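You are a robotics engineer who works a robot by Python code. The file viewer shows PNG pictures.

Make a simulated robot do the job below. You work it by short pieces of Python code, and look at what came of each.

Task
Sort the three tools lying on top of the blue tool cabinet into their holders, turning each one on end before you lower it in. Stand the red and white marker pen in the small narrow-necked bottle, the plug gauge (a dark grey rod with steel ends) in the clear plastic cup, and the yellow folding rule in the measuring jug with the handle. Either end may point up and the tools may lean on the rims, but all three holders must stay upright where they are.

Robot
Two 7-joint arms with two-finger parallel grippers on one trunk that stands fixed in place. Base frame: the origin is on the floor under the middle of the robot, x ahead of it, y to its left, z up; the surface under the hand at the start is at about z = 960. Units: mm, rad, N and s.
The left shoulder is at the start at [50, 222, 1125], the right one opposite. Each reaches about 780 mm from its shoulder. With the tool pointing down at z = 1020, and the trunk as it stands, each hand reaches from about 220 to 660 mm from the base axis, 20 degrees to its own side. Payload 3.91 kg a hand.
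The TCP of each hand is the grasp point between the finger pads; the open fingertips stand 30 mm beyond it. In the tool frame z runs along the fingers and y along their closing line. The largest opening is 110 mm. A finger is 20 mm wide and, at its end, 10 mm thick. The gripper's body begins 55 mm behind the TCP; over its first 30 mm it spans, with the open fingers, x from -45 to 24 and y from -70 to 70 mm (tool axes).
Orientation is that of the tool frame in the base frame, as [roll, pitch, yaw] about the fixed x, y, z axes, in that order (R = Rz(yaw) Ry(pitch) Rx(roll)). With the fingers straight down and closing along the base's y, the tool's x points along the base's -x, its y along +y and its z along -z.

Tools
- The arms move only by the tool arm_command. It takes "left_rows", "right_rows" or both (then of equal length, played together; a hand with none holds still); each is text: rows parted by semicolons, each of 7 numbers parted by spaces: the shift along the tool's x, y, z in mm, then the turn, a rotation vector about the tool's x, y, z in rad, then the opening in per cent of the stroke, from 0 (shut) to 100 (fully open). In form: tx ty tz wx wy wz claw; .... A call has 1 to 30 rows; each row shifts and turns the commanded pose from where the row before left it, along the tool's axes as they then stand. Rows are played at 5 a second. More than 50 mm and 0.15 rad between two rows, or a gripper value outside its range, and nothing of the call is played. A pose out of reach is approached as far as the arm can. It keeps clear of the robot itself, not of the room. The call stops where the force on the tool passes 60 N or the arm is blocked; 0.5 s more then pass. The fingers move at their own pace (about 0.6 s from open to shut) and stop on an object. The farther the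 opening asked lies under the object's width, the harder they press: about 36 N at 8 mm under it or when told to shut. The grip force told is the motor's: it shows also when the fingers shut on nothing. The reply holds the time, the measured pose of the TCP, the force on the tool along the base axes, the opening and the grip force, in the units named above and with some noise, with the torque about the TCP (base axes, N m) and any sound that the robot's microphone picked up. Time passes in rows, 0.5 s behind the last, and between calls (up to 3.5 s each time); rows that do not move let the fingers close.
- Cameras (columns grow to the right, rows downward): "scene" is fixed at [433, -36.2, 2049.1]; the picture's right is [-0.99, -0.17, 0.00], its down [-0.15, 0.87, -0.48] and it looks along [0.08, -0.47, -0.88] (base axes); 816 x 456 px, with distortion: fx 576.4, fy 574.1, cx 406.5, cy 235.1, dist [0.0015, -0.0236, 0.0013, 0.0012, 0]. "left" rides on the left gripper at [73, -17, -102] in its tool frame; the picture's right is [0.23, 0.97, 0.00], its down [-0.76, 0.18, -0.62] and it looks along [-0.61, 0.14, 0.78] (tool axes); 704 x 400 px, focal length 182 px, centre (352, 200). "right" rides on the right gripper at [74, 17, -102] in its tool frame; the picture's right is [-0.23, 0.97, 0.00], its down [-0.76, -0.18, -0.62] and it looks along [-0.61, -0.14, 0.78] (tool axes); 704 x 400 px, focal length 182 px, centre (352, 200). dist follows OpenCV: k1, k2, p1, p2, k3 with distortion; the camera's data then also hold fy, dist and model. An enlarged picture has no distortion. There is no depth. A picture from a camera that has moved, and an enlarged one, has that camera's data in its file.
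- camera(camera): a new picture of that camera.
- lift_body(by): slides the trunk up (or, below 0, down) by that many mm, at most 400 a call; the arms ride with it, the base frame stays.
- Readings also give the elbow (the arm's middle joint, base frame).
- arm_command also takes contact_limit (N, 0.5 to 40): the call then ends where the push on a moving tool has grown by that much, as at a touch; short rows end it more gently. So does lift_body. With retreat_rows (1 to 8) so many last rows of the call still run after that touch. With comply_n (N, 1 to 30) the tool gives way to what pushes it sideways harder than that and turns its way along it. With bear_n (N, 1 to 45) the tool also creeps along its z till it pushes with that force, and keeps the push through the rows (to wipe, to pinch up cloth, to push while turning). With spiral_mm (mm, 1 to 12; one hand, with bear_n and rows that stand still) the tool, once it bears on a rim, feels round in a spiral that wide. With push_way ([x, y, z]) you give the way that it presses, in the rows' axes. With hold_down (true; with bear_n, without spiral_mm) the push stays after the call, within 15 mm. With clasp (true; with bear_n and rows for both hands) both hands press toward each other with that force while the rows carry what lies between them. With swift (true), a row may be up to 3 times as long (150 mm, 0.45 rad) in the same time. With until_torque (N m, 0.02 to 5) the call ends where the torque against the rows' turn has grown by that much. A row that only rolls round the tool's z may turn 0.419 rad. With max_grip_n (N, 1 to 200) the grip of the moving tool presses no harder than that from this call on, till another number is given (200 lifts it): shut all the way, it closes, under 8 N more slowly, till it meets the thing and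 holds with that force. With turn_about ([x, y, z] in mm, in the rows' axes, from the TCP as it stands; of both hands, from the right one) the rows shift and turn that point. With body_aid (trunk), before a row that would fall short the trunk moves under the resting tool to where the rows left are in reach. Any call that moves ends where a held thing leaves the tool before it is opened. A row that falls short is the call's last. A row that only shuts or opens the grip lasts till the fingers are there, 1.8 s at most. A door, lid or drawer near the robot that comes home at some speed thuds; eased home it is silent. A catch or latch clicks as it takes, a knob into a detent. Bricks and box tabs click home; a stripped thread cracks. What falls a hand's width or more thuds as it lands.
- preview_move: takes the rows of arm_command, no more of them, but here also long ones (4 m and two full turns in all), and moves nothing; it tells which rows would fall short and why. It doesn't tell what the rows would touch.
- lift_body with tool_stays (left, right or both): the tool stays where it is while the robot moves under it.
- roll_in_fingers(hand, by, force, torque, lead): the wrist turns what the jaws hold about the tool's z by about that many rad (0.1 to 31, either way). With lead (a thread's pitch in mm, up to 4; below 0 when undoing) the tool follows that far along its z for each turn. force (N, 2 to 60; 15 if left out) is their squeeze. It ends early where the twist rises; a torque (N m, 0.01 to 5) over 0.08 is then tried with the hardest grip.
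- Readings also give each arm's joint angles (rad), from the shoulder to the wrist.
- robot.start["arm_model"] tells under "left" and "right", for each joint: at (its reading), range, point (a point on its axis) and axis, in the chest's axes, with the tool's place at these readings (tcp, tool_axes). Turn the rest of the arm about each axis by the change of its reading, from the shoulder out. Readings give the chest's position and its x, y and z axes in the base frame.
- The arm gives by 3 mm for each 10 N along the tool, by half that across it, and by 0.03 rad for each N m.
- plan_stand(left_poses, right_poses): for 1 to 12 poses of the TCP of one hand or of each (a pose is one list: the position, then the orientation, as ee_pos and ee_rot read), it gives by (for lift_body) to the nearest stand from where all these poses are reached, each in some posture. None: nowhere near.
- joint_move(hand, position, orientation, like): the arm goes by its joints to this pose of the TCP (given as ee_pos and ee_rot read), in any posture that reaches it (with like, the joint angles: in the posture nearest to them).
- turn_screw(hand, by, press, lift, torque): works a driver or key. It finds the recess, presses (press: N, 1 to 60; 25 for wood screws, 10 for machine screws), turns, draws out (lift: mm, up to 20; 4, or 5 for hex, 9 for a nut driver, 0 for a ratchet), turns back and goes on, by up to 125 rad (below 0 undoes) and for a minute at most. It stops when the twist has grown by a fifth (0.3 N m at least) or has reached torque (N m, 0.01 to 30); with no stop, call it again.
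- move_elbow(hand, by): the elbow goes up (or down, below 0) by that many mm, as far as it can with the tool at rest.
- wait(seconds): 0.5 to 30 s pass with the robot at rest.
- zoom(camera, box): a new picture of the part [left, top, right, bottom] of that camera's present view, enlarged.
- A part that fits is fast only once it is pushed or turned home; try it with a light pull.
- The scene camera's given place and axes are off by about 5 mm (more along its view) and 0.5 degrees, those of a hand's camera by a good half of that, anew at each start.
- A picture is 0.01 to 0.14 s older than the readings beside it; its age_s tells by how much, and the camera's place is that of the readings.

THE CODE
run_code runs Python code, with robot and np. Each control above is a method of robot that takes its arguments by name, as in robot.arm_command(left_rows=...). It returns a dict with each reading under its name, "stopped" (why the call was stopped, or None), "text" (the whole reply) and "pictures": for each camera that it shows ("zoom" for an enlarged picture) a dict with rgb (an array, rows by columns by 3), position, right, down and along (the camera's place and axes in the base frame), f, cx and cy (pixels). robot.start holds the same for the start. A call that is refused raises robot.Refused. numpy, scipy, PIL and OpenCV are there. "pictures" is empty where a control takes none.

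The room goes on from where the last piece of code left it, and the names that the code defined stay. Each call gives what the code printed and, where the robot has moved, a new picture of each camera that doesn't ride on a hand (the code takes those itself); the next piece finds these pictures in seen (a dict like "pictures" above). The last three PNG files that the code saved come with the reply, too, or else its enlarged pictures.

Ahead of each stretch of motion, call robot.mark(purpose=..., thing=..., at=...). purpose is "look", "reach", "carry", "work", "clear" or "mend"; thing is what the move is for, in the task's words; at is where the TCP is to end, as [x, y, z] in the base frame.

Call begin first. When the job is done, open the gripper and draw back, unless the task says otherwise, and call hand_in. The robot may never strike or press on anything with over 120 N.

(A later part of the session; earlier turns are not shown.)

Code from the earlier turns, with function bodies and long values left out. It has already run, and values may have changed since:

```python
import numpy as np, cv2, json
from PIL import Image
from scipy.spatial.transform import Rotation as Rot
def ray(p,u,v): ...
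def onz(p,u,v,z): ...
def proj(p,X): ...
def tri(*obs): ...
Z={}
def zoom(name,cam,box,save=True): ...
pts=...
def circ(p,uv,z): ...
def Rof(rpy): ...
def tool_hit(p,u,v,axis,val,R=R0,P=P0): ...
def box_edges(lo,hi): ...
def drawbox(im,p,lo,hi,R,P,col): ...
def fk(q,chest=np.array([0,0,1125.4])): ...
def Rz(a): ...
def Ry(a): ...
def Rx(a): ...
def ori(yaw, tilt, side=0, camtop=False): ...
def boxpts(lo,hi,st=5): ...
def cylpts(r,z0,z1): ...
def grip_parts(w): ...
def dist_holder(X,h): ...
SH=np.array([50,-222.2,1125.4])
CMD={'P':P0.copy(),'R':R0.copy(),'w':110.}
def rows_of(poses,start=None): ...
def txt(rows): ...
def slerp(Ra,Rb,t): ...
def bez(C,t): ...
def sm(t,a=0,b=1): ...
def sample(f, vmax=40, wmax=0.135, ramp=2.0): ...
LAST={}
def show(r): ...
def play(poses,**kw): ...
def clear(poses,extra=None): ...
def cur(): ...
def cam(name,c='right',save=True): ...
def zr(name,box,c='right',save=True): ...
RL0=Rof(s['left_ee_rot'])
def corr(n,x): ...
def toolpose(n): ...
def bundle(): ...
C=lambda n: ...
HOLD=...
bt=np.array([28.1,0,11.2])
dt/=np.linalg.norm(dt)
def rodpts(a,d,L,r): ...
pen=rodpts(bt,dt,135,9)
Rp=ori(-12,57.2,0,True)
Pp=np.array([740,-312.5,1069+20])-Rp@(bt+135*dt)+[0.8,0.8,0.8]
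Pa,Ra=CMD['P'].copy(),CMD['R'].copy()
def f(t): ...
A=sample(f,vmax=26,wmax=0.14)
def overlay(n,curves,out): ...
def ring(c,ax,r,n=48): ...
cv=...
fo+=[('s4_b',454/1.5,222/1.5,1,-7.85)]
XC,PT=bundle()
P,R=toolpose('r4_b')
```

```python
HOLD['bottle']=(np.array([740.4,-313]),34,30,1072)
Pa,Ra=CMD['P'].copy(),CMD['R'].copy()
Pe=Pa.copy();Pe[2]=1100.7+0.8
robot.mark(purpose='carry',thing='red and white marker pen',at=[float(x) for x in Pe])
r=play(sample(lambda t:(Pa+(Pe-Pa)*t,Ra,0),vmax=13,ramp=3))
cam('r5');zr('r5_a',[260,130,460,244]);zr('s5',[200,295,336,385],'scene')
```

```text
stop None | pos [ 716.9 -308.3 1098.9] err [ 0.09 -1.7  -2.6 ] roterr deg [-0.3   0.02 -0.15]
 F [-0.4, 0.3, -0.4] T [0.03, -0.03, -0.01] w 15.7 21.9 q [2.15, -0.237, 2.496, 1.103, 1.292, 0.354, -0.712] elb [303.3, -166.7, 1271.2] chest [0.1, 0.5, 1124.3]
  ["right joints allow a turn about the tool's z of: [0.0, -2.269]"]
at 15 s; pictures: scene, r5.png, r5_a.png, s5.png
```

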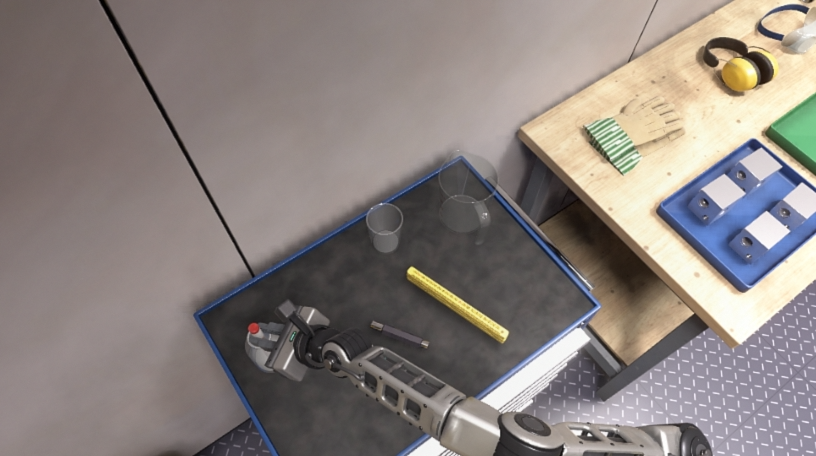

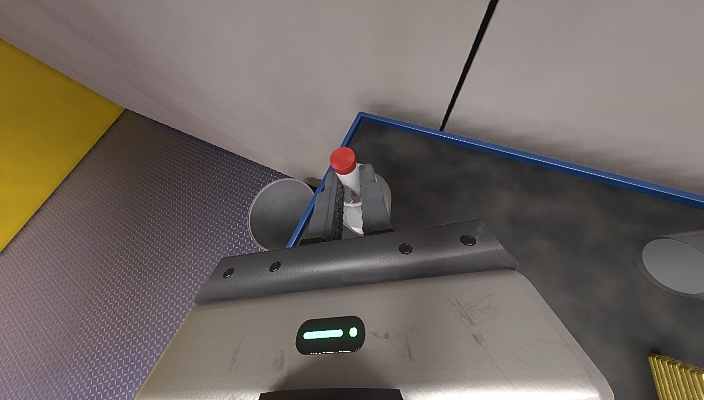

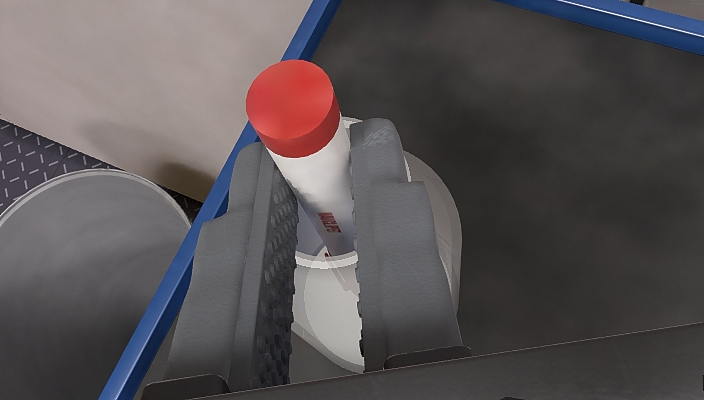

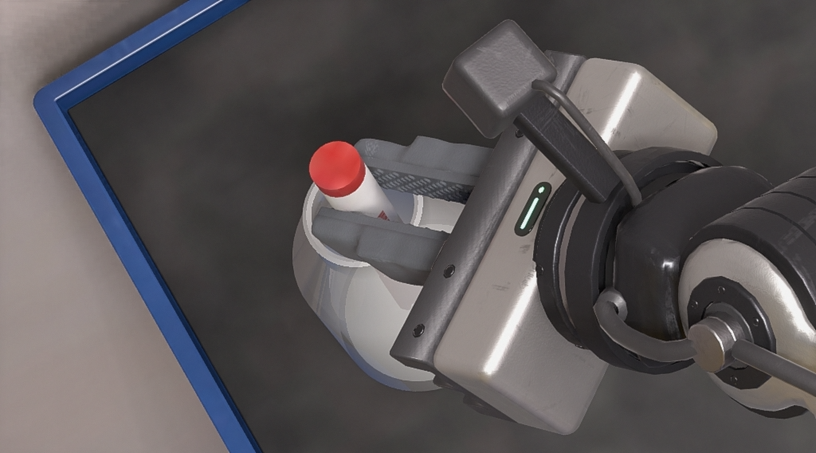

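```python
print({k:v for k,v in LAST.items() if k.startswith('left')})
g=C('s_gauge')
print('hex edges',[onz(g,u,v,z) for u,v,z in [(317,164,977),(305,194,977),(299,218,968),(544,246,977),(531,279,977),(523,303,968)]])
print('ends',onz(g,577,289,968),onz(g,240,161,968), np.linalg.norm(onz(g,280,152,968)-onz(g,264,193,968)))
ga=np.array([445.0,-379.9,968]);gb=np.array([561.2,-404.6,968]);gL=np.linalg.norm(gb-ga);gdv=(gb-ga)/gL;gyaw=np.degrees(np.arctan2(gdv[1],gdv[0]));print(gL,gyaw)
TZ=958.
Rg=ori(gyaw,54,0,True);tip=ga+42*gdv;tip[2]=TZ+8.1+1.4;Pg=tip-30*Rg[:,2]
Ppre=Pg+[0,0,40]
Pa,Ra=CMD['P'].copy(),CMD['R'].copy()
def f(t): return bez([Pa,Pa-90*Ra[:,2],Ppre+[20,0,80],Ppre],t),slerp(Ra,Rg,sm(t,.2,.9)),48
A=sample(f,vmax=38)
print(len(A),Pg,clear(A+[(Pg,Rg,45)]))
print(robot.preview_move(right_rows=txt(rows_of(A+[(Pg,Rg,45)])))['text'])
for yaw in (-20,-35,-50):
  for sg in (1,-1):
    Rp=ori(yaw,36);Pp=np.array([568.6,-595.3,1057+20+77])-30*Rp[:,2]
    Rm=ori((yaw+gyaw)/2,45,0,True)@Rz(90*sg)
    seq=A+[(Pg,Rg,45),(Pg+[0,0,60],Rg,0),((Pg+Pp)/2+[0,0,60],Rm,0),(Pp,Rp,0),(Pp-[0,0,117],Rp,0)]
    print(yaw,sg,np.degrees(Rot.from_matrix(Rg.T@Rp).as_rotvec()),robot.preview_move(right_rows=txt(rows_of(seq)))['text'])
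```

```text
{'left_ee_pos': [277.5, -34.5, 1295.7], 'left_ee_rot': [-3.14, -0.001, -3.139], 'left_ft_force': [0.9, -0.1, 0.1], 'left_wrist_torque': [0.0, 0.02, 0.01], 'left_width': 110.1, 'left_gripper_force': 0.0, 'left_joint angles': [2.597, 0.073, -1.595, 1.251, -0.579, 1.892, -1.803], 'left_elbow': [203.4, 222.9, 1379.1], 'left_mean force': [-0.11, 0.27, 0.17]}
hex edges [array([ 535.13, -404.94,  977.  ]), array([ 537.12, -394.15,  977.  ]), array([ 538.39, -388.71,  968.  ]), array([ 457.21, -389.83,  977.  ]), array([ 459.67, -378.19,  977.  ]), array([ 461.19, -372.66,  968.  ])]
ends [ 444.56 -380.24  968.  ] [ 561.35 -404.77  968.  ] 15.071530173380024
118.79616997193139 -12.00043757691197
11 [ 462.34 -383.59  985.13] {('fing', 'bottle'): 9.2, ('fing', 'table'): 1.4, ('body', 'table'): 40.0, ('box', 'table'): 25.6}
right hand would fall short: row 2, 3, 4, 5, 6, 7, 8, 9, 10 (row 2: the arm would meet the other arm; short by 26.0 mm and 0.0 rad; another posture of the arm reaches the last pose; with body_aid the robot looks for a place from which the rows are in reach)
-20 1 [  27.24   -8.61 -171.99] right hand would fall short: row 2, 3, 4, 5, 6, 7, 8, 9, 10, 11, 12, 13, 14, 15 (row 2: the arm would meet the other arm; short by 26.0 mm and 0.0 rad; another posture of the arm reaches the last pose; with body_aid the robot looks for a place from which the rows are in reach)
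-20 -1 [  27.24   -8.61 -171.99] right hand would fall short: row 2, 3, 4, 5, 6, 7, 8, 9, 10, 11, 12, 13, 14, 15, 16 (row 2: the arm would meet the other arm; short by 26.0 mm and 0.0 rad; another posture of the arm reaches the last pose; with body_aid the robot looks for a place from which the rows are in reach)
-35 1 [  25.36  -23.32 -160.13] right hand would fall short: row 2, 3, 4, 5, 6, 7, 8, 9, 10, 11, 12, 13, 14, 15, 16 (row 2: the arm would meet the other arm; short by 26.0 mm and 0.0 rad; another posture of the arm reaches the last pose; with body_aid the robot looks for a place from which the rows are in reach)
-35 -1 [  25.36  -23.32 -160.13] right hand would fall short: row 2, 3, 4, 5, 6, 7, 8, 9, 10, 11, 12, 13, 14, 15, 16 (row 2: the arm would meet the other arm; short by 26.0 mm and 0.0 rad; another posture of the arm reaches the last pose; with body_aid the robot looks for a place from which the rows are in reach)
-50 1 [  23.31  -36.28 -147.19] right hand would fall short: row 2, 3, 4, 5, 6, 7, 8, 9, 10, 11, 12, 13, 14, 15 (row 2: the arm would meet the other arm; short by 26.0 mm and 0.0 rad; another posture of the arm reaches the last pose; with body_aid the robot looks for a place from which the rows are in reach)
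-50 -1 [  23.31  -36.28 -147.19] right hand would fall short: row 2, 3, 4, 5, 6, 7, 8, 9, 10, 11, 12, 13, 14 (row 2: the arm would meet the other arm; short by 26.0 mm and 0.0 rad; another posture of the arm reaches the last pose; with body_aid the robot looks for a place from which the rows are in reach)
at 15 s; pictures: scene
```

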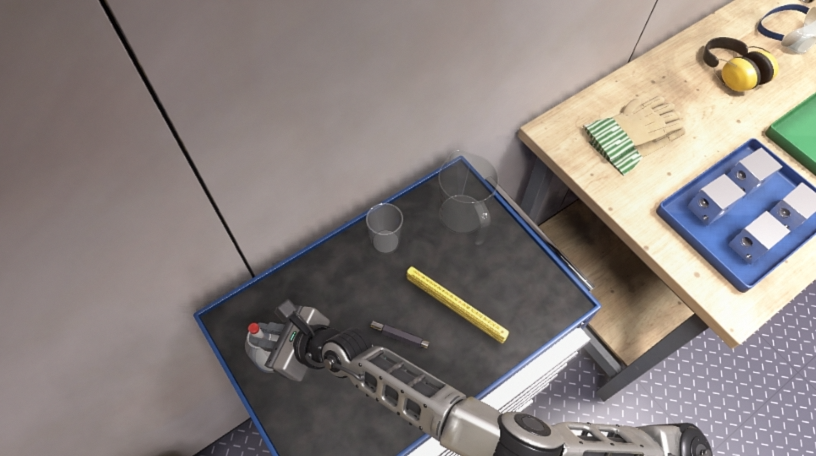

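```python
def lrows(n,steps):
    L=np.zeros((n,7));L[:,6]=100;L[:len(steps),1]=steps;return L
rel=[(Pa,Ra,24),(Pa,Ra,36),(Pa,Ra,48)]
for steps in ([10,20,20,10],[15,35,35,15],[15,40,45,35,15]):
    seq=rel+A+[(Pg,Rg,45)]
    print(sum(steps),robot.preview_move(right_rows=txt(rows_of(seq)),left_rows=txt(lrows(len(seq),steps)))['text'])
    for yaw in (-10,-35):
      for sg in (1,-1):
        Rp=ori(yaw,36);Pp=np.array([568.6,-595.3,1057+20+77])-30*Rp[:,2]
        Rm=ori((yaw+gyaw)/2,45,0,True)@Rz(90*sg)
        seq=rel+A+[(Pg,Rg,45),(Pg+[0,0,60],Rg,0),((Pg+Pp)/2+[0,0,60],Rm,0),(Pp,Rp,0),(Pp-[0,0,117],Rp,0)]
        print('  ',yaw,sg,robot.preview_move(right_rows=txt(rows_of(seq)),left_rows=txt(lrows(len(seq),steps)))['text'])
```

```text
60 left hand would fall short: row 2, 3, 4 (row 2: the arm would meet the robot's body; short by 16.0 mm and 0.0 rad; another posture of the arm reaches the last pose; with body_aid the robot looks for a place from which the rows are in reach)
right hand would fall short: row 6, 7, 8, 9, 10, 11, 12, 13, 14, 15 (row 6: the arm would meet the other arm; short by 32.0 mm and 0.0 rad; another posture of the arm reaches the last pose; with body_aid the robot looks for a place from which the rows are in reach)
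   -10 1 left hand would fall short: row 2, 3, 4, 5 (row 2: the arm would meet the robot's body; short by 16.0 mm and 0.0 rad; another posture of the arm reaches the last pose; with body_aid the robot looks for a place from which the rows are in reach)
   -10 -1 left hand would fall short: row 2, 3, 4, 5 (row 2: the arm would meet the robot's body; short by 16.0 mm and 0.0 rad; another posture of the arm reaches the last pose; with body_aid the robot looks for a place from which the rows are in reach)
right hand would fall short: row 18, 19 (row 18: joint 5, 7 at its end (1 is at the shoulder); short by 61.0 mm and 0.803 rad; another posture of the arm reaches the last pose; with body_aid the robot looks for a place from which the rows are in reach)
   -35 1 left hand would fall short: row 2, 3, 4, 5 (row 2: the arm would meet the robot's body; short by 16.0 mm and 0.0 rad; another posture of the arm reaches the last pose; with body_aid the robot looks for a place from which the rows are in reach)
   -35 -1 left hand would fall short: row 2, 3, 4, 5 (row 2: the arm would meet the robot's body; short by 16.0 mm and 0.0 rad; another posture of the arm reaches the last pose; with body_aid the robot looks for a place from which the rows are in reach)
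right hand would fall short: row 18, 19 (row 18: joint 3, 7 at its end (1 is at the shoulder); short by 20.0 mm and 0.227 rad; another posture of the arm reaches the last pose; with body_aid the robot looks for a place from which the rows are in reach)
100 left hand would fall short: row 2, 3, 4 (row 2: the arm would meet the robot's body; short by 35.0 mm and 0.0 rad; another posture of the arm reaches the last pose; with body_aid the robot looks for a place from which the rows are in reach)
right hand would fall short: row 6, 7, 8, 9, 10, 11, 12, 13, 14, 15 (row 6: the arm would meet the other arm; short by 33.0 mm and 0.0 rad; another posture of the arm reaches the last pose; with body_aid the robot looks for a place from which the rows are in reach)
   -10 1 left hand would fall short: row 2, 3, 4, 5 (row 2: the arm would meet the robot's body; short by 37.0 mm and 0.0 rad; another posture of the arm reaches the last pose; with body_aid the robot looks for a place from which the rows are in reach)
   -10 -1 left hand would fall short: row 2, 3, 4, 5 (row 2: the arm would meet the robot's body; short by 37.0 mm and 0.0 rad; another posture of the arm reaches the last pose; with body_aid the robot looks for a place from which the rows are in reach)
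right hand would fall short: row 18, 19 (row 18: joint 5, 7 at its end (1 is at the shoulder); short by 61.0 mm and 0.803 rad; another posture of the arm reaches the last pose; with body_aid the robot looks for a place from which the rows are in reach)
   -35 1 left hand would fall short: row 2, 3, 4, 5 (row 2: the arm would meet the robot's body; short by 37.0 mm and 0.0 rad; another posture of the arm reaches the last pose; with body_aid the robot looks for a place from which the rows are in reach)
   -35 -1 left hand would fall short: row 2, 3, 4, 5 (row 2: the arm would meet the robot's body; short by 37.0 mm and 0.0 rad; another posture of the arm reaches the last pose; with body_aid the robot looks for a place from which the rows are in reach)
right hand would fall short: row 18, 19 (row 18: joint 3, 7 at its end (1 is at the shoulder); short by 20.0 mm and 0.227 rad; another posture of the arm reaches the last pose; with body_aid the robot looks for a place from which the rows are in reach)
150 left hand would fall short: row 2, 3, 4, 5 (row 2: the arm would meet the robot's body; short by 40.0 mm and 0.0 rad; another posture of the arm reaches the last pose; with body_aid the robot looks for a place from which the rows are in reach)
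right hand would fall short: row 6, 7, 8, 9, 10, 11, 12, 13, 14, 15 (row 6: the arm would meet the other arm; short by 13.0 mm and 0.0 rad; another posture of the arm reaches the last pose; with body_aid the robot looks for a place from which the rows are in reach)
   -10 1 left hand would fall short: row 2, 3, 4, 5 (row 2: the arm would meet the robot's body; short by 42.0 mm and 0.0 rad; another posture of the arm reaches the last pose; with body_aid the robot looks for a place from which the rows are in reach)
   -10 -1 left hand would fall short: row 2, 3, 4, 5 (row 2: the arm would meet the robot's body; short by 42.0 mm and 0.0 rad; another posture of the arm reaches the last pose; with body_aid the robot looks for a place from which the rows are in reach)
right hand would fall short: row 18, 19 (row 18: joint 5, 7 at its end (1 is at the shoulder); short by 61.0 mm and 0.803 rad; another posture of the arm reaches the last pose; with body_aid the robot looks for a place from which the rows are in reach)
   -35 1 left hand would fall short: row 2, 3, 4, 5 (row 2: the arm would meet the robot's body; short by 42.0 mm and 0.0 rad; another posture of the arm reaches the last pose; with body_aid the robot looks for a place from which the rows are in reach)
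   -35 -1 left hand would fall short: row 2, 3, 4, 5 (row 2: the arm would meet the robot's body; short by 42.0 mm and 0.0 rad; another posture of the arm reaches the last pose; with body_aid the robot looks for a place from which the rows are in reach)
right hand would fall short: row 18, 19 (row 18: joint 3, 7 at its end (1 is at the shoulder); short by 20.0 mm and 0.227 rad; another posture of the arm reaches the last pose; with body_aid the robot looks for a place from which the rows are in reach)
at 15 s; pictures: scene
```

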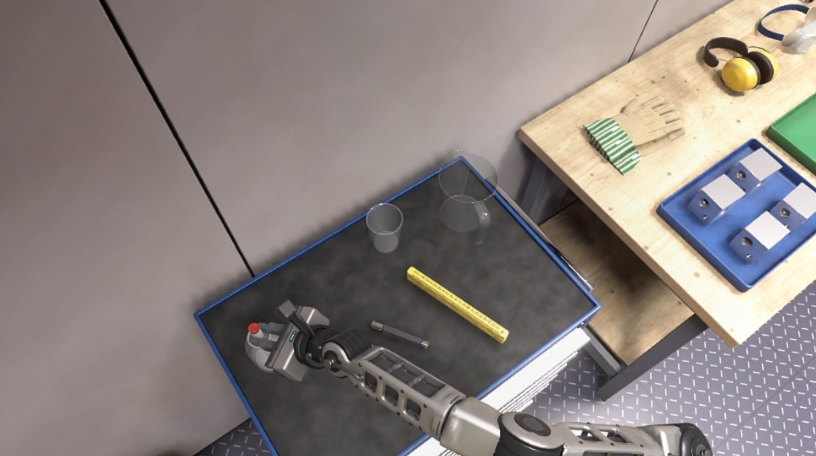

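```python
def short(t): return t.replace('; another posture of the arm reaches the last pose','').replace('; with body_aid the robot looks for a place from which the rows are in reach','')
for c1,c2 in [([-30,0,60],[120,-80,100]),([-30,0,60],[150,-160,100]),([-40,-10,60],[100,-120,40]),([-20,-10,70],[100,-200,60])]:
    def f(t): return bez([Pa,Pa+c1,Ppre+c2,Ppre],t),slerp(Ra,Rg,sm(t,.2,.9)),48
    A2=sample(f,vmax=38)
    print(c1,c2,len(A2),short(robot.preview_move(right_rows=txt(rows_of(A2+[(Pg,Rg,45)])))['text']))
def lrows(n,d,k=6):
    L=np.zeros((n,7));L[:,6]=100;L[:k,:3]=np.outer(np.diff(sm(np.linspace(0,1,k+1))),RL0.T@np.array(d,float));return L
for d in ([40,60,0],[60,80,0],[60,120,0],[80,160,0],[100,100,0],[40,100,50],[60,120,-40]):
    seq=rel+A+[(Pg,Rg,45)]
    print(d,short(robot.preview_move(right_rows=txt(rows_of(seq)),left_rows=txt(lrows(len(seq),d)))['text']))
```

```text
[-30, 0, 60] [120, -80, 100] 11 every row is in reach
[-30, 0, 60] [150, -160, 100] 12 every row is in reach
[-40, -10, 60] [100, -120, 40] 11 every row is in reach
[-20, -10, 70] [100, -200, 60] 13 every row is in reach
[40, 60, 0] every row is in reach
[60, 80, 0] every row is in reach
[60, 120, 0] every row is in reach
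[80, 160, 0] every row is in reach
[100, 100, 0] every row is in reach
[40, 100, 50] every row is in reach
[60, 120, -40] every row is in reach
at 15 s; pictures: scene
```

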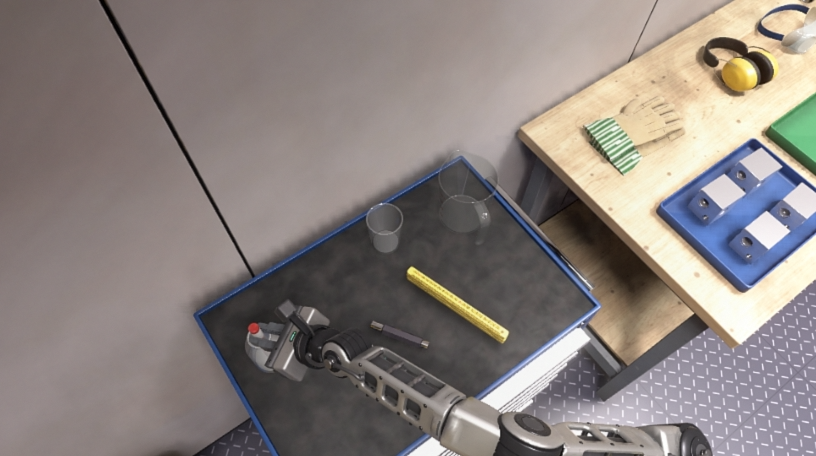

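```python
HOLD['pen']=(np.array([740.4,-313]),21,21,1097)
for c1,c2 in [([-35,5,60],[60,-30,100]),([-35,5,60],[90,-50,100]),([-30,3,60],[110,-70,100])]:
    def f(t): return bez([Pa,Pa+c1,Ppre+c2,Ppre],t),slerp(Ra,Rg,sm(t,.2,.9)),54
    A2=sample(f,vmax=36,ramp=2.5)
    print(c1,c2,len(A2),short(robot.preview_move(right_rows=txt(rows_of(A2+[(Pg,Rg,45)])))['text']),clear([f(t) for t in np.linspace(0,1,60)]))
ra=np.array([300.,-417,976]);rb=np.array([506.,-523,976]);rdv=(rb-ra)/np.linalg.norm(rb-ra);ryaw=np.degrees(np.arctan2(rdv[1],rdv[0]))
for yaw in (10,-5,-20,-35):
    Rp=ori(yaw,36);Pp=np.array([568.6,-595.3,1057+20+77])-30*Rp[:,2]
    Rm=ori((yaw+gyaw)/2,45,0,True)@Rz(90)
    seq=A2+[(Pg,Rg,45),(Pg+[0,0,40],Rg,0),((Pg+Pp)/2+[0,0,60],Rm,0),(Pp,Rp,0),(Pp-[0,0,117],Rp,0),(Pp-[20,0,50],Rp,40)]
    Rr=ori(ryaw,-5);Pr=ra+175*rdv+[0,0,16];Rj=ori(-27,85);Pj=np.array([416,-692,1102+20+175.])-16*Rj[:,2]
    seq+=[(Pr+[0,0,60],Rr,40),(Pr,Rr,40),(Pr+[0,0,60],Rr,0),(Pj,Rj,0),(Pj-[0,0,160],Rj,0)]
    print(yaw,np.degrees(Rot.from_matrix(Rg.T@Rp).as_rotvec()),np.linalg.norm(Pp-190*Rp[:,2]-SH),short(robot.preview_move(right_rows=txt(rows_of(seq)))['text']))
```

```text
[-35, 5, 60] [60, -30, 100] 12 right hand would fall short: row 2, 3, 4, 5, 6, 7, 8, 9, 10, 11, 12, 13 (row 2: the arm would meet the other arm; short by 10.0 mm and 0.0 rad) {('fing', 'bottle'): 4.8, ('fing', 'pen'): 4.6, ('fing', 'table'): 41.4}
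[-35, 5, 60] [90, -50, 100] 12 right hand would fall short: row 2, 3, 4, 5, 6, 7, 8, 9, 10, 11, 12, 13 (row 2: the arm would meet the other arm; short by 6.0 mm and 0.0 rad) {('fing', 'bottle'): 4.8, ('fing', 'pen'): 4.6, ('fing', 'table'): 41.4}
[-30, 3, 60] [110, -70, 100] 12 every row is in reach {('fing', 'bottle'): 4.8, ('fing', 'pen'): 4.6, ('fing', 'table'): 41.4}
10 [-25.49 -22.4  160.95] 593.4799971539313 right hand would fall short: row 16 (row 16: the arm is stretched; short by 7.0 mm and 0.07 rad)
-5 [-27.36  -7.56 172.73] 570.5483804784711 every row is in reach
-20 [  27.24   -8.61 -171.99] 555.4376808482372 every row is in reach
-35 [  25.36  -23.32 -160.13] 549.8497079339226 every row is in reach
at 15 s; pictures: scene
```

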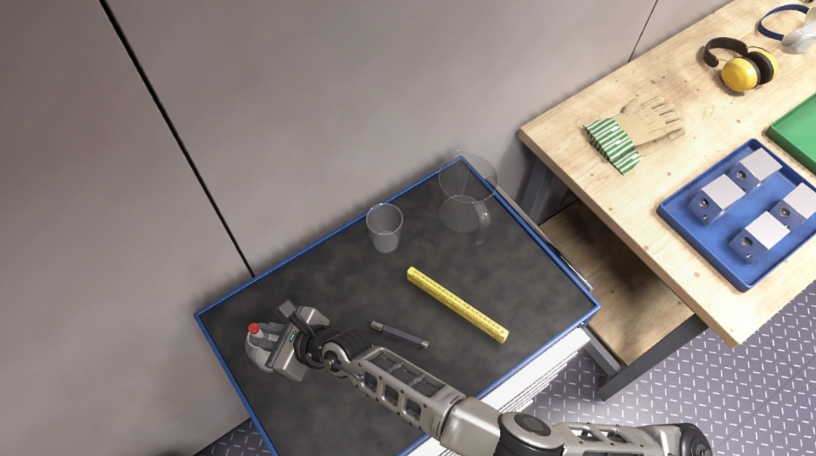

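```python
robot.mark(purpose='clear',thing='red and white marker pen',at=[float(x) for x in Pa])
r=play([(Pa,Ra,19),(Pa,Ra,22),(Pa+[0,0,1],Ra,38),(Pa+[0,0,4],Ra,54)])
zr('r6_a',[260,130,460,244]);zr('s6',[200,295,336,385],'scene')
```

```text
stop None | pos [ 716.7 -309.4 1104.8] err [-0.11 -2.8  -0.7 ] roterr deg [-0.26  0.07 -0.04]
 F [-0.8, -1.1, 0.3] T [-0.02, 0.01, -0.02] w 53.6 0.1 q [2.152, -0.239, 2.484, 1.098, 1.283, 0.367, -0.696] elb [302.8, -163.7, 1269.3] chest [0.1, 0.5, 1124.3]
  ["right joints allow a turn about the tool's z of: [0.0, -2.269]"]
at 16 s; pictures: scene, r6_a.png, s6.png
```

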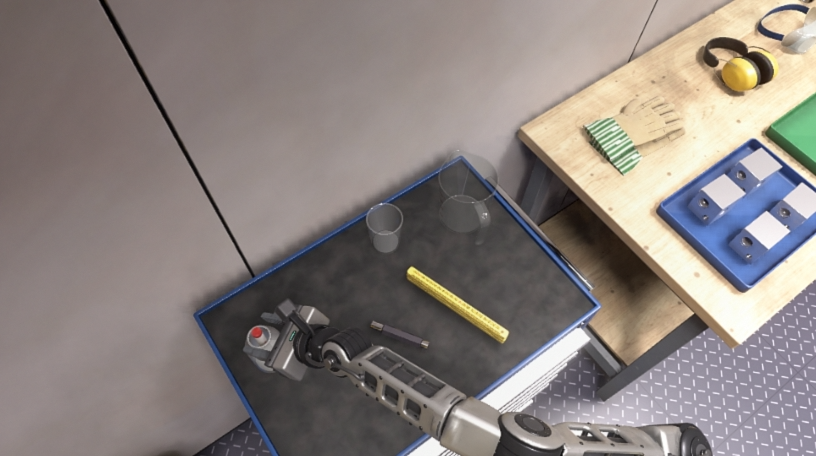

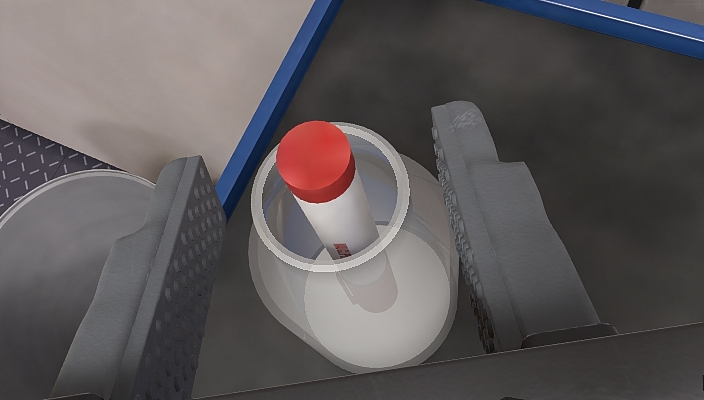

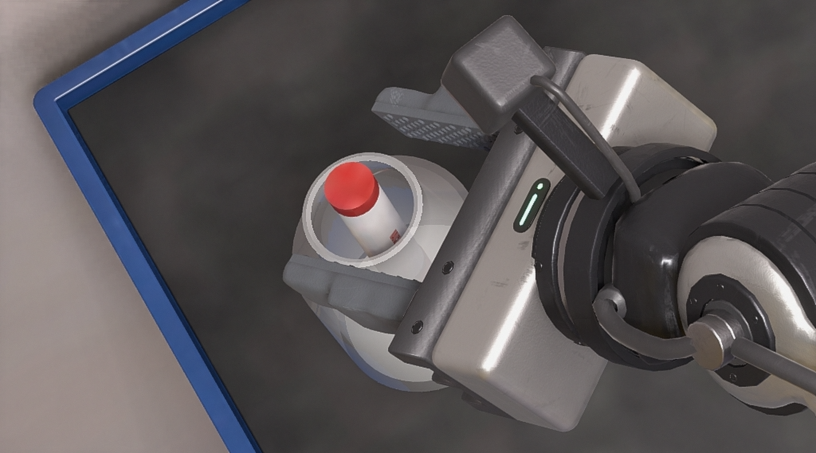

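```python
Pa,Ra=CMD['P'].copy(),CMD['R'].copy()
Ppre=Pg+[0,0,32]
def f(t): return bez([Pa,Pa+[-25,0,58],Ppre+[115,-85,105],Ppre],t),slerp(Ra,Rg,sm(t,.2,.9)),54-12*sm(t,.35,.8)
A=sample(f,vmax=36,ramp=2.5)
t=robot.preview_move(right_rows=txt(rows_of(A+[(Pg,Rg,42)])))['text'];print(len(A),t,clear(A))
if t.startswith('every'):
    robot.mark(purpose='reach',thing='plug gauge',at=[float(x) for x in Pg])
    r=play(A)
    cam('r7');zr('r7_a',[240,110,480,246]);zr('s7',[350,290,510,380],'scene')
```

```text
12 every row is in reach {('fing', 'bottle'): 15.0, ('fing', 'pen'): 4.8, ('fing', 'table'): 33.4}
stop None | pos [ 463.4 -385.  1017.2] err [ 1.06 -1.41  0.07] roterr deg [-0.38 -0.24 -0.02]
 F [-0.2, 0.8, 0.1] T [-0.02, -0.02, 0.01] w 43.8 0.0 q [2.454, -0.218, 2.459, 2.236, 2.423, 0.822, -2.253] elb [245.9, -170.0, 1342.1] chest [1.3, 0.1, 1125.0]
  ["right joints allow a turn about the tool's z of: [5.411, 0.0]"]
at 19 s; pictures: scene, r7.png, r7_a.png, s7.png
```

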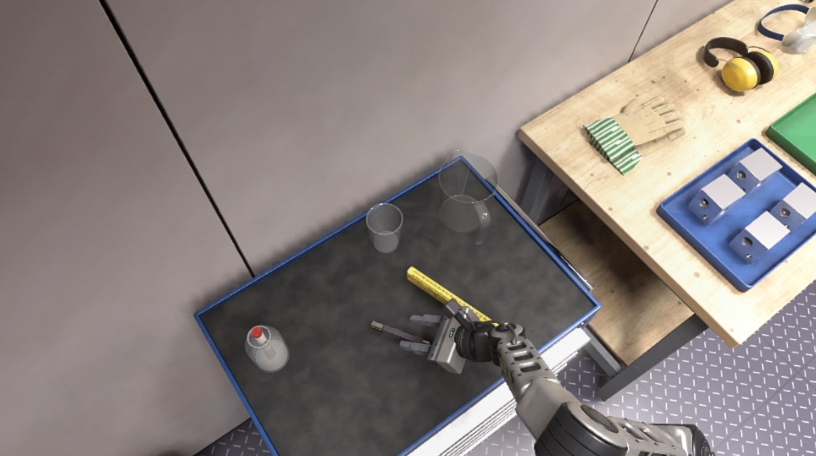

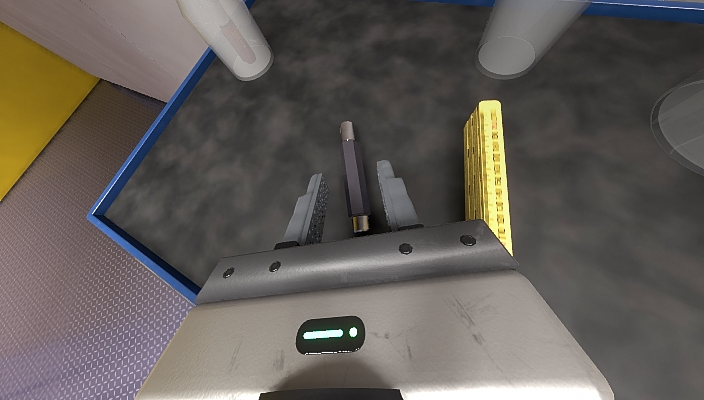

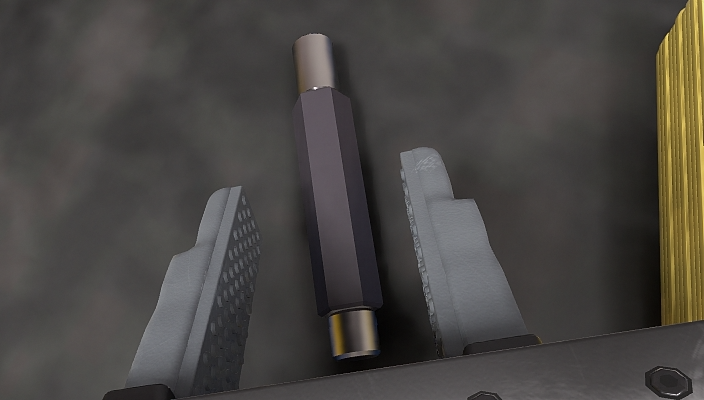

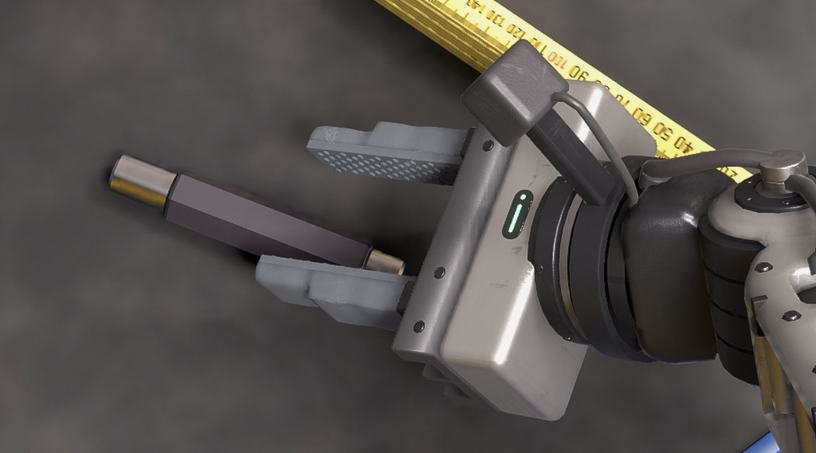

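```python
zr('r7_b',[400,90,620,215]);zr('r7_c',[500,66,704,182])
pts['hexA']=[('s_gauge',317,164),('r7_a',331,88)]
pts['hexB']=[('s_gauge',305,194),('r7_a',302,93)]
pts['hexC']=[('s_gauge',543,247),('r7_a',364,302)]
pts['hexD']=[('s_gauge',531,279),('r7_a',327,308)]
pts['gs'].append(('r7_a',356,354))
fo+=[('s7',307,146,1,21.9),('s7',261,255,1,-21.9),('r7_a',400,152,1,21.9),('r7_a',242,186,1,-21.9)]
XC,PT=bundle()
g=C('r7_a')
for z in (967,969):
    print([onz(g,u,v,z) for u,v in [(293,112),(351,103),(318,313),(383,303),(356,354),(311,38)]])
print({k:v for k,v in LAST.items() if k.startswith('left')})
```

```text
scene [ 3.04 -0.32  0.5   0.04  0.33 -0.01] right [ 5.1   1.89 -0.21 -0.04  0.06 -0.03] left [ 1.82 -1.35 -0.52  0.09  0.28 -0.01] tip [ 9.61 29.32  0.51] rms 0.44656085769236853 max 1.945174344803462
rivet [ 309.61 -423.04  993.14] [0.85 0.85 2.11]
100 [ 397.21 -470.49  993.5 ] [0.83 0.74 1.8 ]
200 [ 484.3  -515.01  993.12] [0.9  0.77 1.63]
gs [ 445.82 -380.39  969.23] [0.88 0.55 1.78]
gl [ 561.27 -404.85  969.19] [0.87 0.58 1.17]
pb [ 625.13 -486.63  967.59] [0.95 0.48 1.06]
cuprim [ 568.94 -595.17 1056.61] [1.06 1.05 1.5 ]
cupbot [ 568.49 -595.07  961.  ] [0.9  0.98 1.47]
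botbase [ 740.03 -312.92  960.38] [1.2  0.91 1.21]
text [ 667.11 -468.9   976.17] [1.   0.48 0.96]
corner2 [ 903.22 -365.26  958.28] [1.17 0.55 0.86]
corner1 [ 438.67 -845.52  964.06] [1.38 3.55 3.86]
jugbot [ 416.43 -694.61  952.51] [1.15 2.2  3.57]
pb4 [ 739.27 -313.76 1224.7 ] [1.9  0.76 3.16]
hexA [ 535.48 -405.63  976.42] [1.08 0.71 2.08]
hexB [ 537.62 -395.11  976.97] [1.1  0.74 2.12]
hexC [ 458.11 -389.21  979.92] [0.95 0.74 3.15]
hexD [ 460.39 -377.89  980.36] [0.97 0.69 2.84]
[array([ 538.87, -389.72,  967.  ]), array([ 532.72, -410.82,  967.  ]), array([ 463.57, -373.19,  967.  ]), array([ 458.68, -394.55,  967.  ]), array([ 446.31, -380.37,  967.  ]), array([ 566.27, -406.61,  967.  ])]
[array([ 537.53, -389.79,  969.  ]), array([ 531.45, -410.65,  969.  ]), array([ 463.09, -373.45,  969.  ]), array([ 458.26, -394.57,  969.  ]), array([ 446.03, -380.55,  969.  ]), array([ 564.61, -406.49,  969.  ])]
{'left_ee_pos': [277.5, -34.7, 1295.8], 'left_ee_rot': [-3.14, 0.001, -3.139], 'left_ft_force': [-1.0, -0.1, -0.1], 'left_wrist_torque': [0.01, 0.04, -0.01], 'left_width': 110.1, 'left_gripper_force': 0.0, 'left_joint angles': [2.595, 0.075, -1.595, 1.257, -0.581, 1.888, -1.801], 'left_elbow': [206.0, 225.2, 1379.5], 'left_mean force': [-0.11, 0.27, 0.17]}
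at 19 s; pictures: r7_b.png, r7_c.png
```

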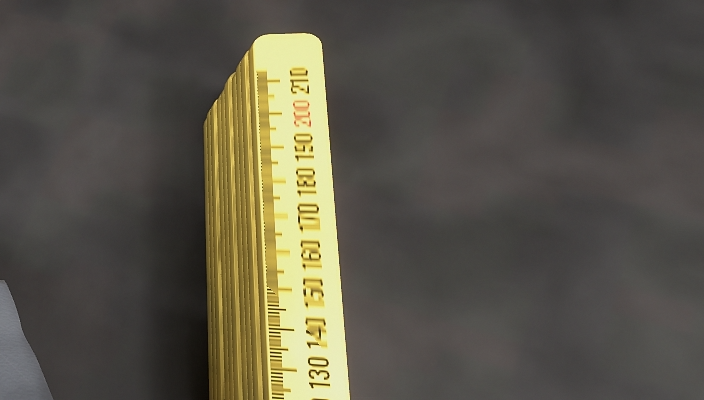

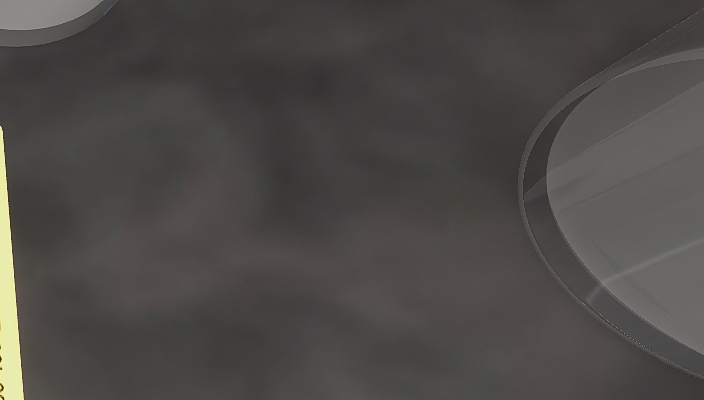

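```python
TZ=958.6
ga=np.array([445.5,-380.4,968.2]);gyaw=-12.15;gdv=np.array([np.cos(np.radians(gyaw)),np.sin(np.radians(gyaw)),0])
Rg=ori(gyaw,54,0,True);tip=ga+42*gdv;tip[2]=TZ+8.1+0.6;Pg=tip-30*Rg[:,2]
Pa,Ra=CMD['P'].copy(),CMD['R'].copy()
err=(toolpose('r7_a')[0]+cur()[0])/2-Pa;print(err,Pg)
B=sample(lambda t:(Pa+(Pg-err-Pa)*t,slerp(Ra,Rg,t),42),vmax=6,ramp=1.5)
t=robot.preview_move(right_rows=txt(rows_of(B)))['text'];print(t)
if t.startswith('every'):
    robot.mark(purpose='reach',thing='plug gauge',at=[float(x) for x in Pg])
    r=play(B,contact_limit=4)
    if not r['stopped']: r=play([(CMD['P'],CMD['R'],0)],max_grip_n=40)
    zr('r8_a',[260,80,480,246]);zr('s8',[350,295,486,385],'scene')
```

```text
[ 0.78 -1.97 -0.19] [ 462.83 -384.13  984.93]
every row is in reach
stop None | pos [ 462.9 -385.   985.6] err [ 0.84 -2.84  0.47] roterr deg [-0.31 -0.26  0.17]
 F [2.1, -1.1, 2.1] T [0.03, -0.12, -0.04] w 43.8 0.0 q [2.335, -0.216, 2.463, 2.232, 2.531, 0.904, -2.302] elb [272.1, -170.9, 1313.5] chest [1.2, 0.2, 1125.0]
  ["right joints allow a turn about the tool's z of: [5.411, 0.0]"]
stop None | pos [ 462.4 -383.3  985. ] err [ 0.34 -1.14 -0.13] roterr deg [-0.07 -0.43  0.26]
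 F [-0.8, 0.6, 5.5] T [0.05, 0.07, -0.02] w 20.9 36.5 q [2.346, -0.206, 2.471, 2.232, 2.527, 0.897, -2.311] elb [271.0, -173.0, 1319.8] chest [-1.0, -0.0, 1124.5]
  ["right joints allow a turn about the tool's z of: [5.411, 0.0]"]
at 22 s; pictures: scene, r8_a.png, s8.png
```

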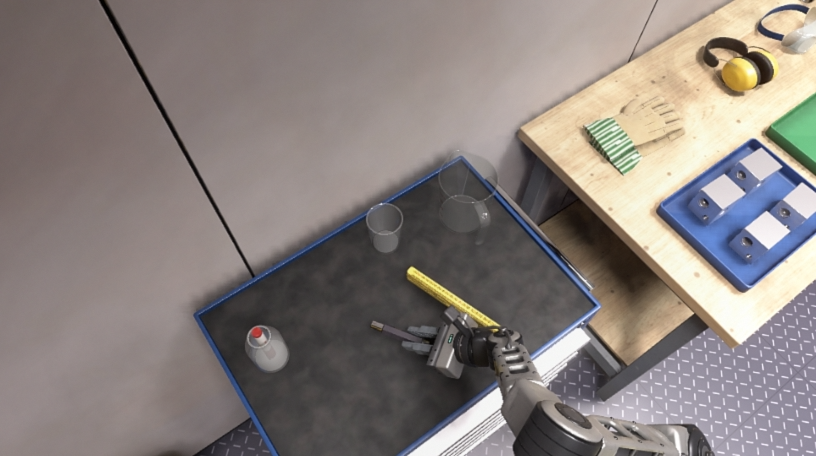

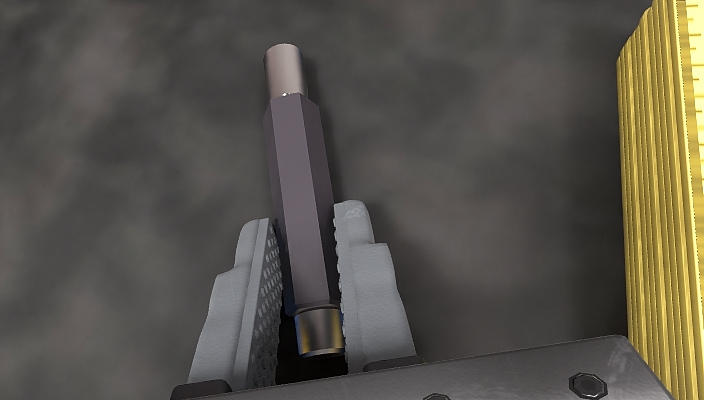

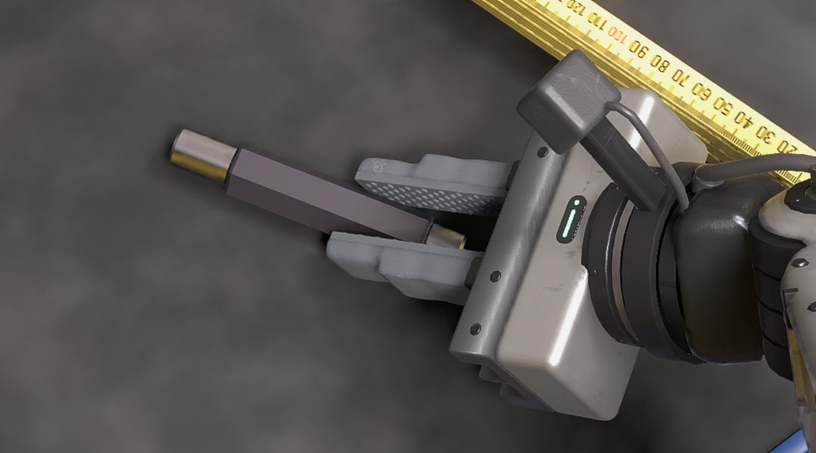

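```python
TZ=959.7
P,R=cur();ga[2]=969.3
gt=R.T@(ga-P);gdt=R.T@gdv;print(gt,gdt);gt[1]=0;gdt[1]=0;gdt/=np.linalg.norm(gdt)
gau=rodpts(gt,gdt,gL,11)
HOLD['cup']=(np.array([568.7,-595.2]),29,37,1058)
tl=np.degrees(np.arctan2(gdt[0],gdt[2]));yawp=-16
Rp=ori(yawp,tl);print(tl,Rp@gdt)
fw=np.array([np.cos(np.radians(yawp)),np.sin(np.radians(yawp)),0])
foot=np.array([568.7,-595.2,1058+22])+10.5*fw
Pp=foot-Rp@(gt+gL*gdt)+[0,1.2,0.8]
Pa,Ra=CMD['P'].copy(),CMD['R'].copy()
def f(t):
    u=sm(t,.1,.97)
    return bez([Pa,Pa+[8,-8,120],Pp+[-40,90,25],Pp],t),ori(gyaw+(yawp-gyaw)*u,54+(tl-54)*u,0,True)@Rz(180*u),0
A=sample(f,vmax=26,wmax=0.143)
rows=rows_of(A);print(len(A),np.linalg.norm(rows[:,:3],axis=1),np.linalg.norm(rows[:,3:6],axis=1))
print(clear(A[1:],gau));print([round(np.linalg.norm(p-190*r[:,2]-SH)) for p,r,w in A])
print(robot.preview_move(right_rows=txt(rows_of(A+[(Pp-[0,0,118],Rp,0)])))['text'])
```

```text
[-22.74   0.65  -4.81] [0.58 0.   0.81]
35.56909436775062 [-0.  0. -1.]
28 [ 6.28 18.85 25.12 24.34 17.55 13.97 12.19 11.1  10.36  9.83  9.43  9.14
  8.93  8.79  8.7   8.66  8.68  8.75  8.89  9.11  9.44  9.93 10.67 11.9
 14.25 20.94 18.84  6.28] [0.   0.   0.02 0.11 0.14 0.14 0.14 0.14 0.14 0.14 0.14 0.14 0.14 0.14
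 0.14 0.14 0.14 0.14 0.14 0.14 0.14 0.14 0.14 0.14 0.14 0.13 0.03 0.  ]
{('fing', 'table'): 24.5, ('held', 'table'): 22.8, ('held', 'cup'): 22.8}
[293, 295, 301, 313, 324, 334, 344, 354, 364, 373, 383, 392, 402, 411, 421, 431, 441, 451, 461, 471, 482, 493, 505, 517, 532, 552, 567, 571]
every row is in reach
at 22 s; pictures: scene
```

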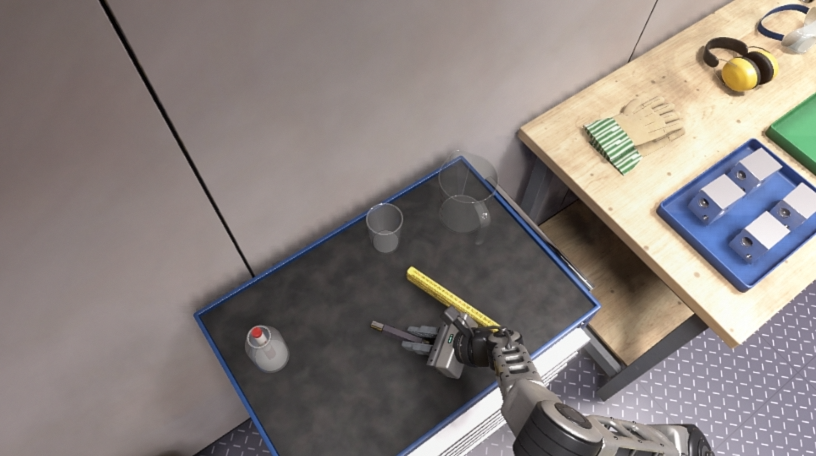

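```python
robot.mark(purpose='carry',thing='plug gauge',at=[float(x) for x in Pp])
r=play(A)
cam('r9');zr('r9_a',[260,80,480,246]);zr('s9',[310,140,500,270],'scene')
```

```text
stop stopped in row 8 (right hand): the held thing left the tool; the commanded pose is now the measured one | pos [ 484.9 -425.8 1098.9] err [-78.8  166.77 -83.56] roterr deg [-97.92  19.45 108.11]
 F [0.2, -0.5, 0.1] T [0.0, 0.01, -0.01] w 0.0 24.5 q [2.623, -0.159, 2.365, 1.997, 1.805, 0.63, -1.119] elb [208.8, -188.5, 1375.2] chest [0.2, 1.0, 1125.5]
  ["right joints allow a turn about the tool's z of: [4.189, -1.047]", 'stopped in row 8 (right hand): the held thing left the tool; the commanded pose is now the measured one']
at 24 s; pictures: scene, r9.png, r9_a.png, s9.png
```

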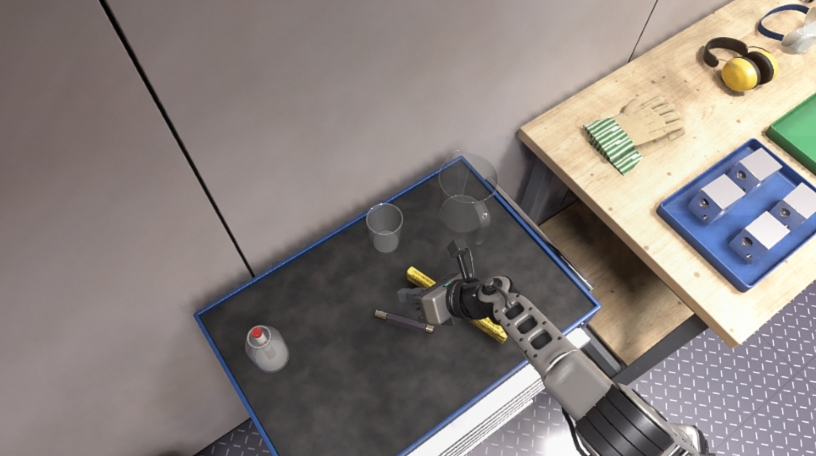

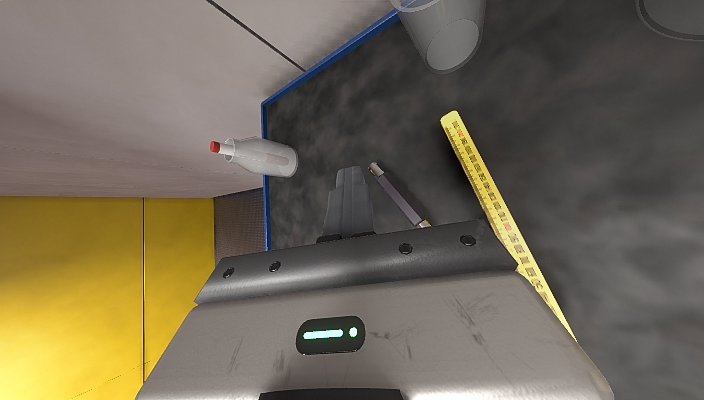

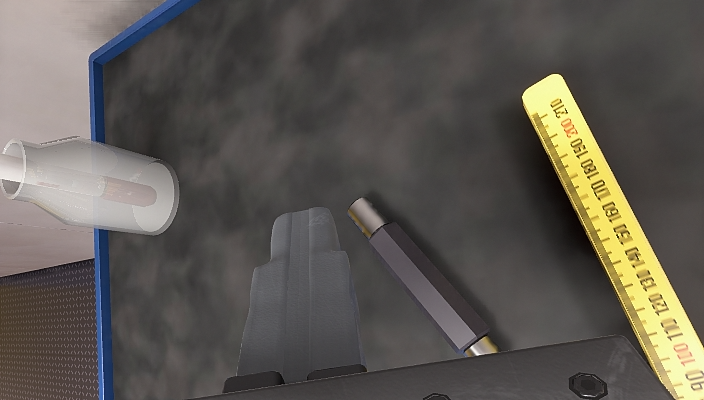

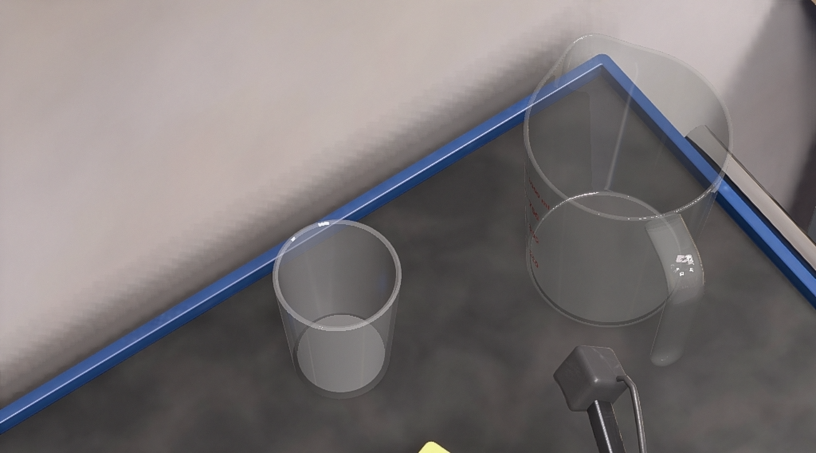

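```python
zr('s10',[340,282,476,358],'scene');zr('r10',[310,150,470,241])
P,R=toolpose('r9_a')
for uv in [(273,222),(270,262),(254,268),(250,300),(237,374),(332,212),(339,250),(347,252),(352,285),(360,364),(306,210),(309,360)]:
    print(uv,tool_hit(C('r9_a'),*uv,0,9.6,R,P))
```

```text
(273, 222) [ 9.6  -9.72 25.81]
(270, 262) [ 9.6  -9.1   2.44]
(254, 268) [  9.6  -13.82   0.95]
(250, 300) [  9.6  -13.45 -13.6 ]
(237, 374) [  9.6  -13.7  -38.78]
(332, 212) [ 9.6  10.22 24.32]
(339, 250) [ 9.6  11.27  1.71]
(347, 252) [ 9.6  13.44 -0.05]
(352, 285) [  9.6   13.67 -15.09]
(360, 364) [  9.6   13.27 -41.39]
(306, 210) [ 9.6   1.55 29.33]
(309, 360) [  9.6    2.5  -38.06]
at 24 s; pictures: s10.png, r10.png
```

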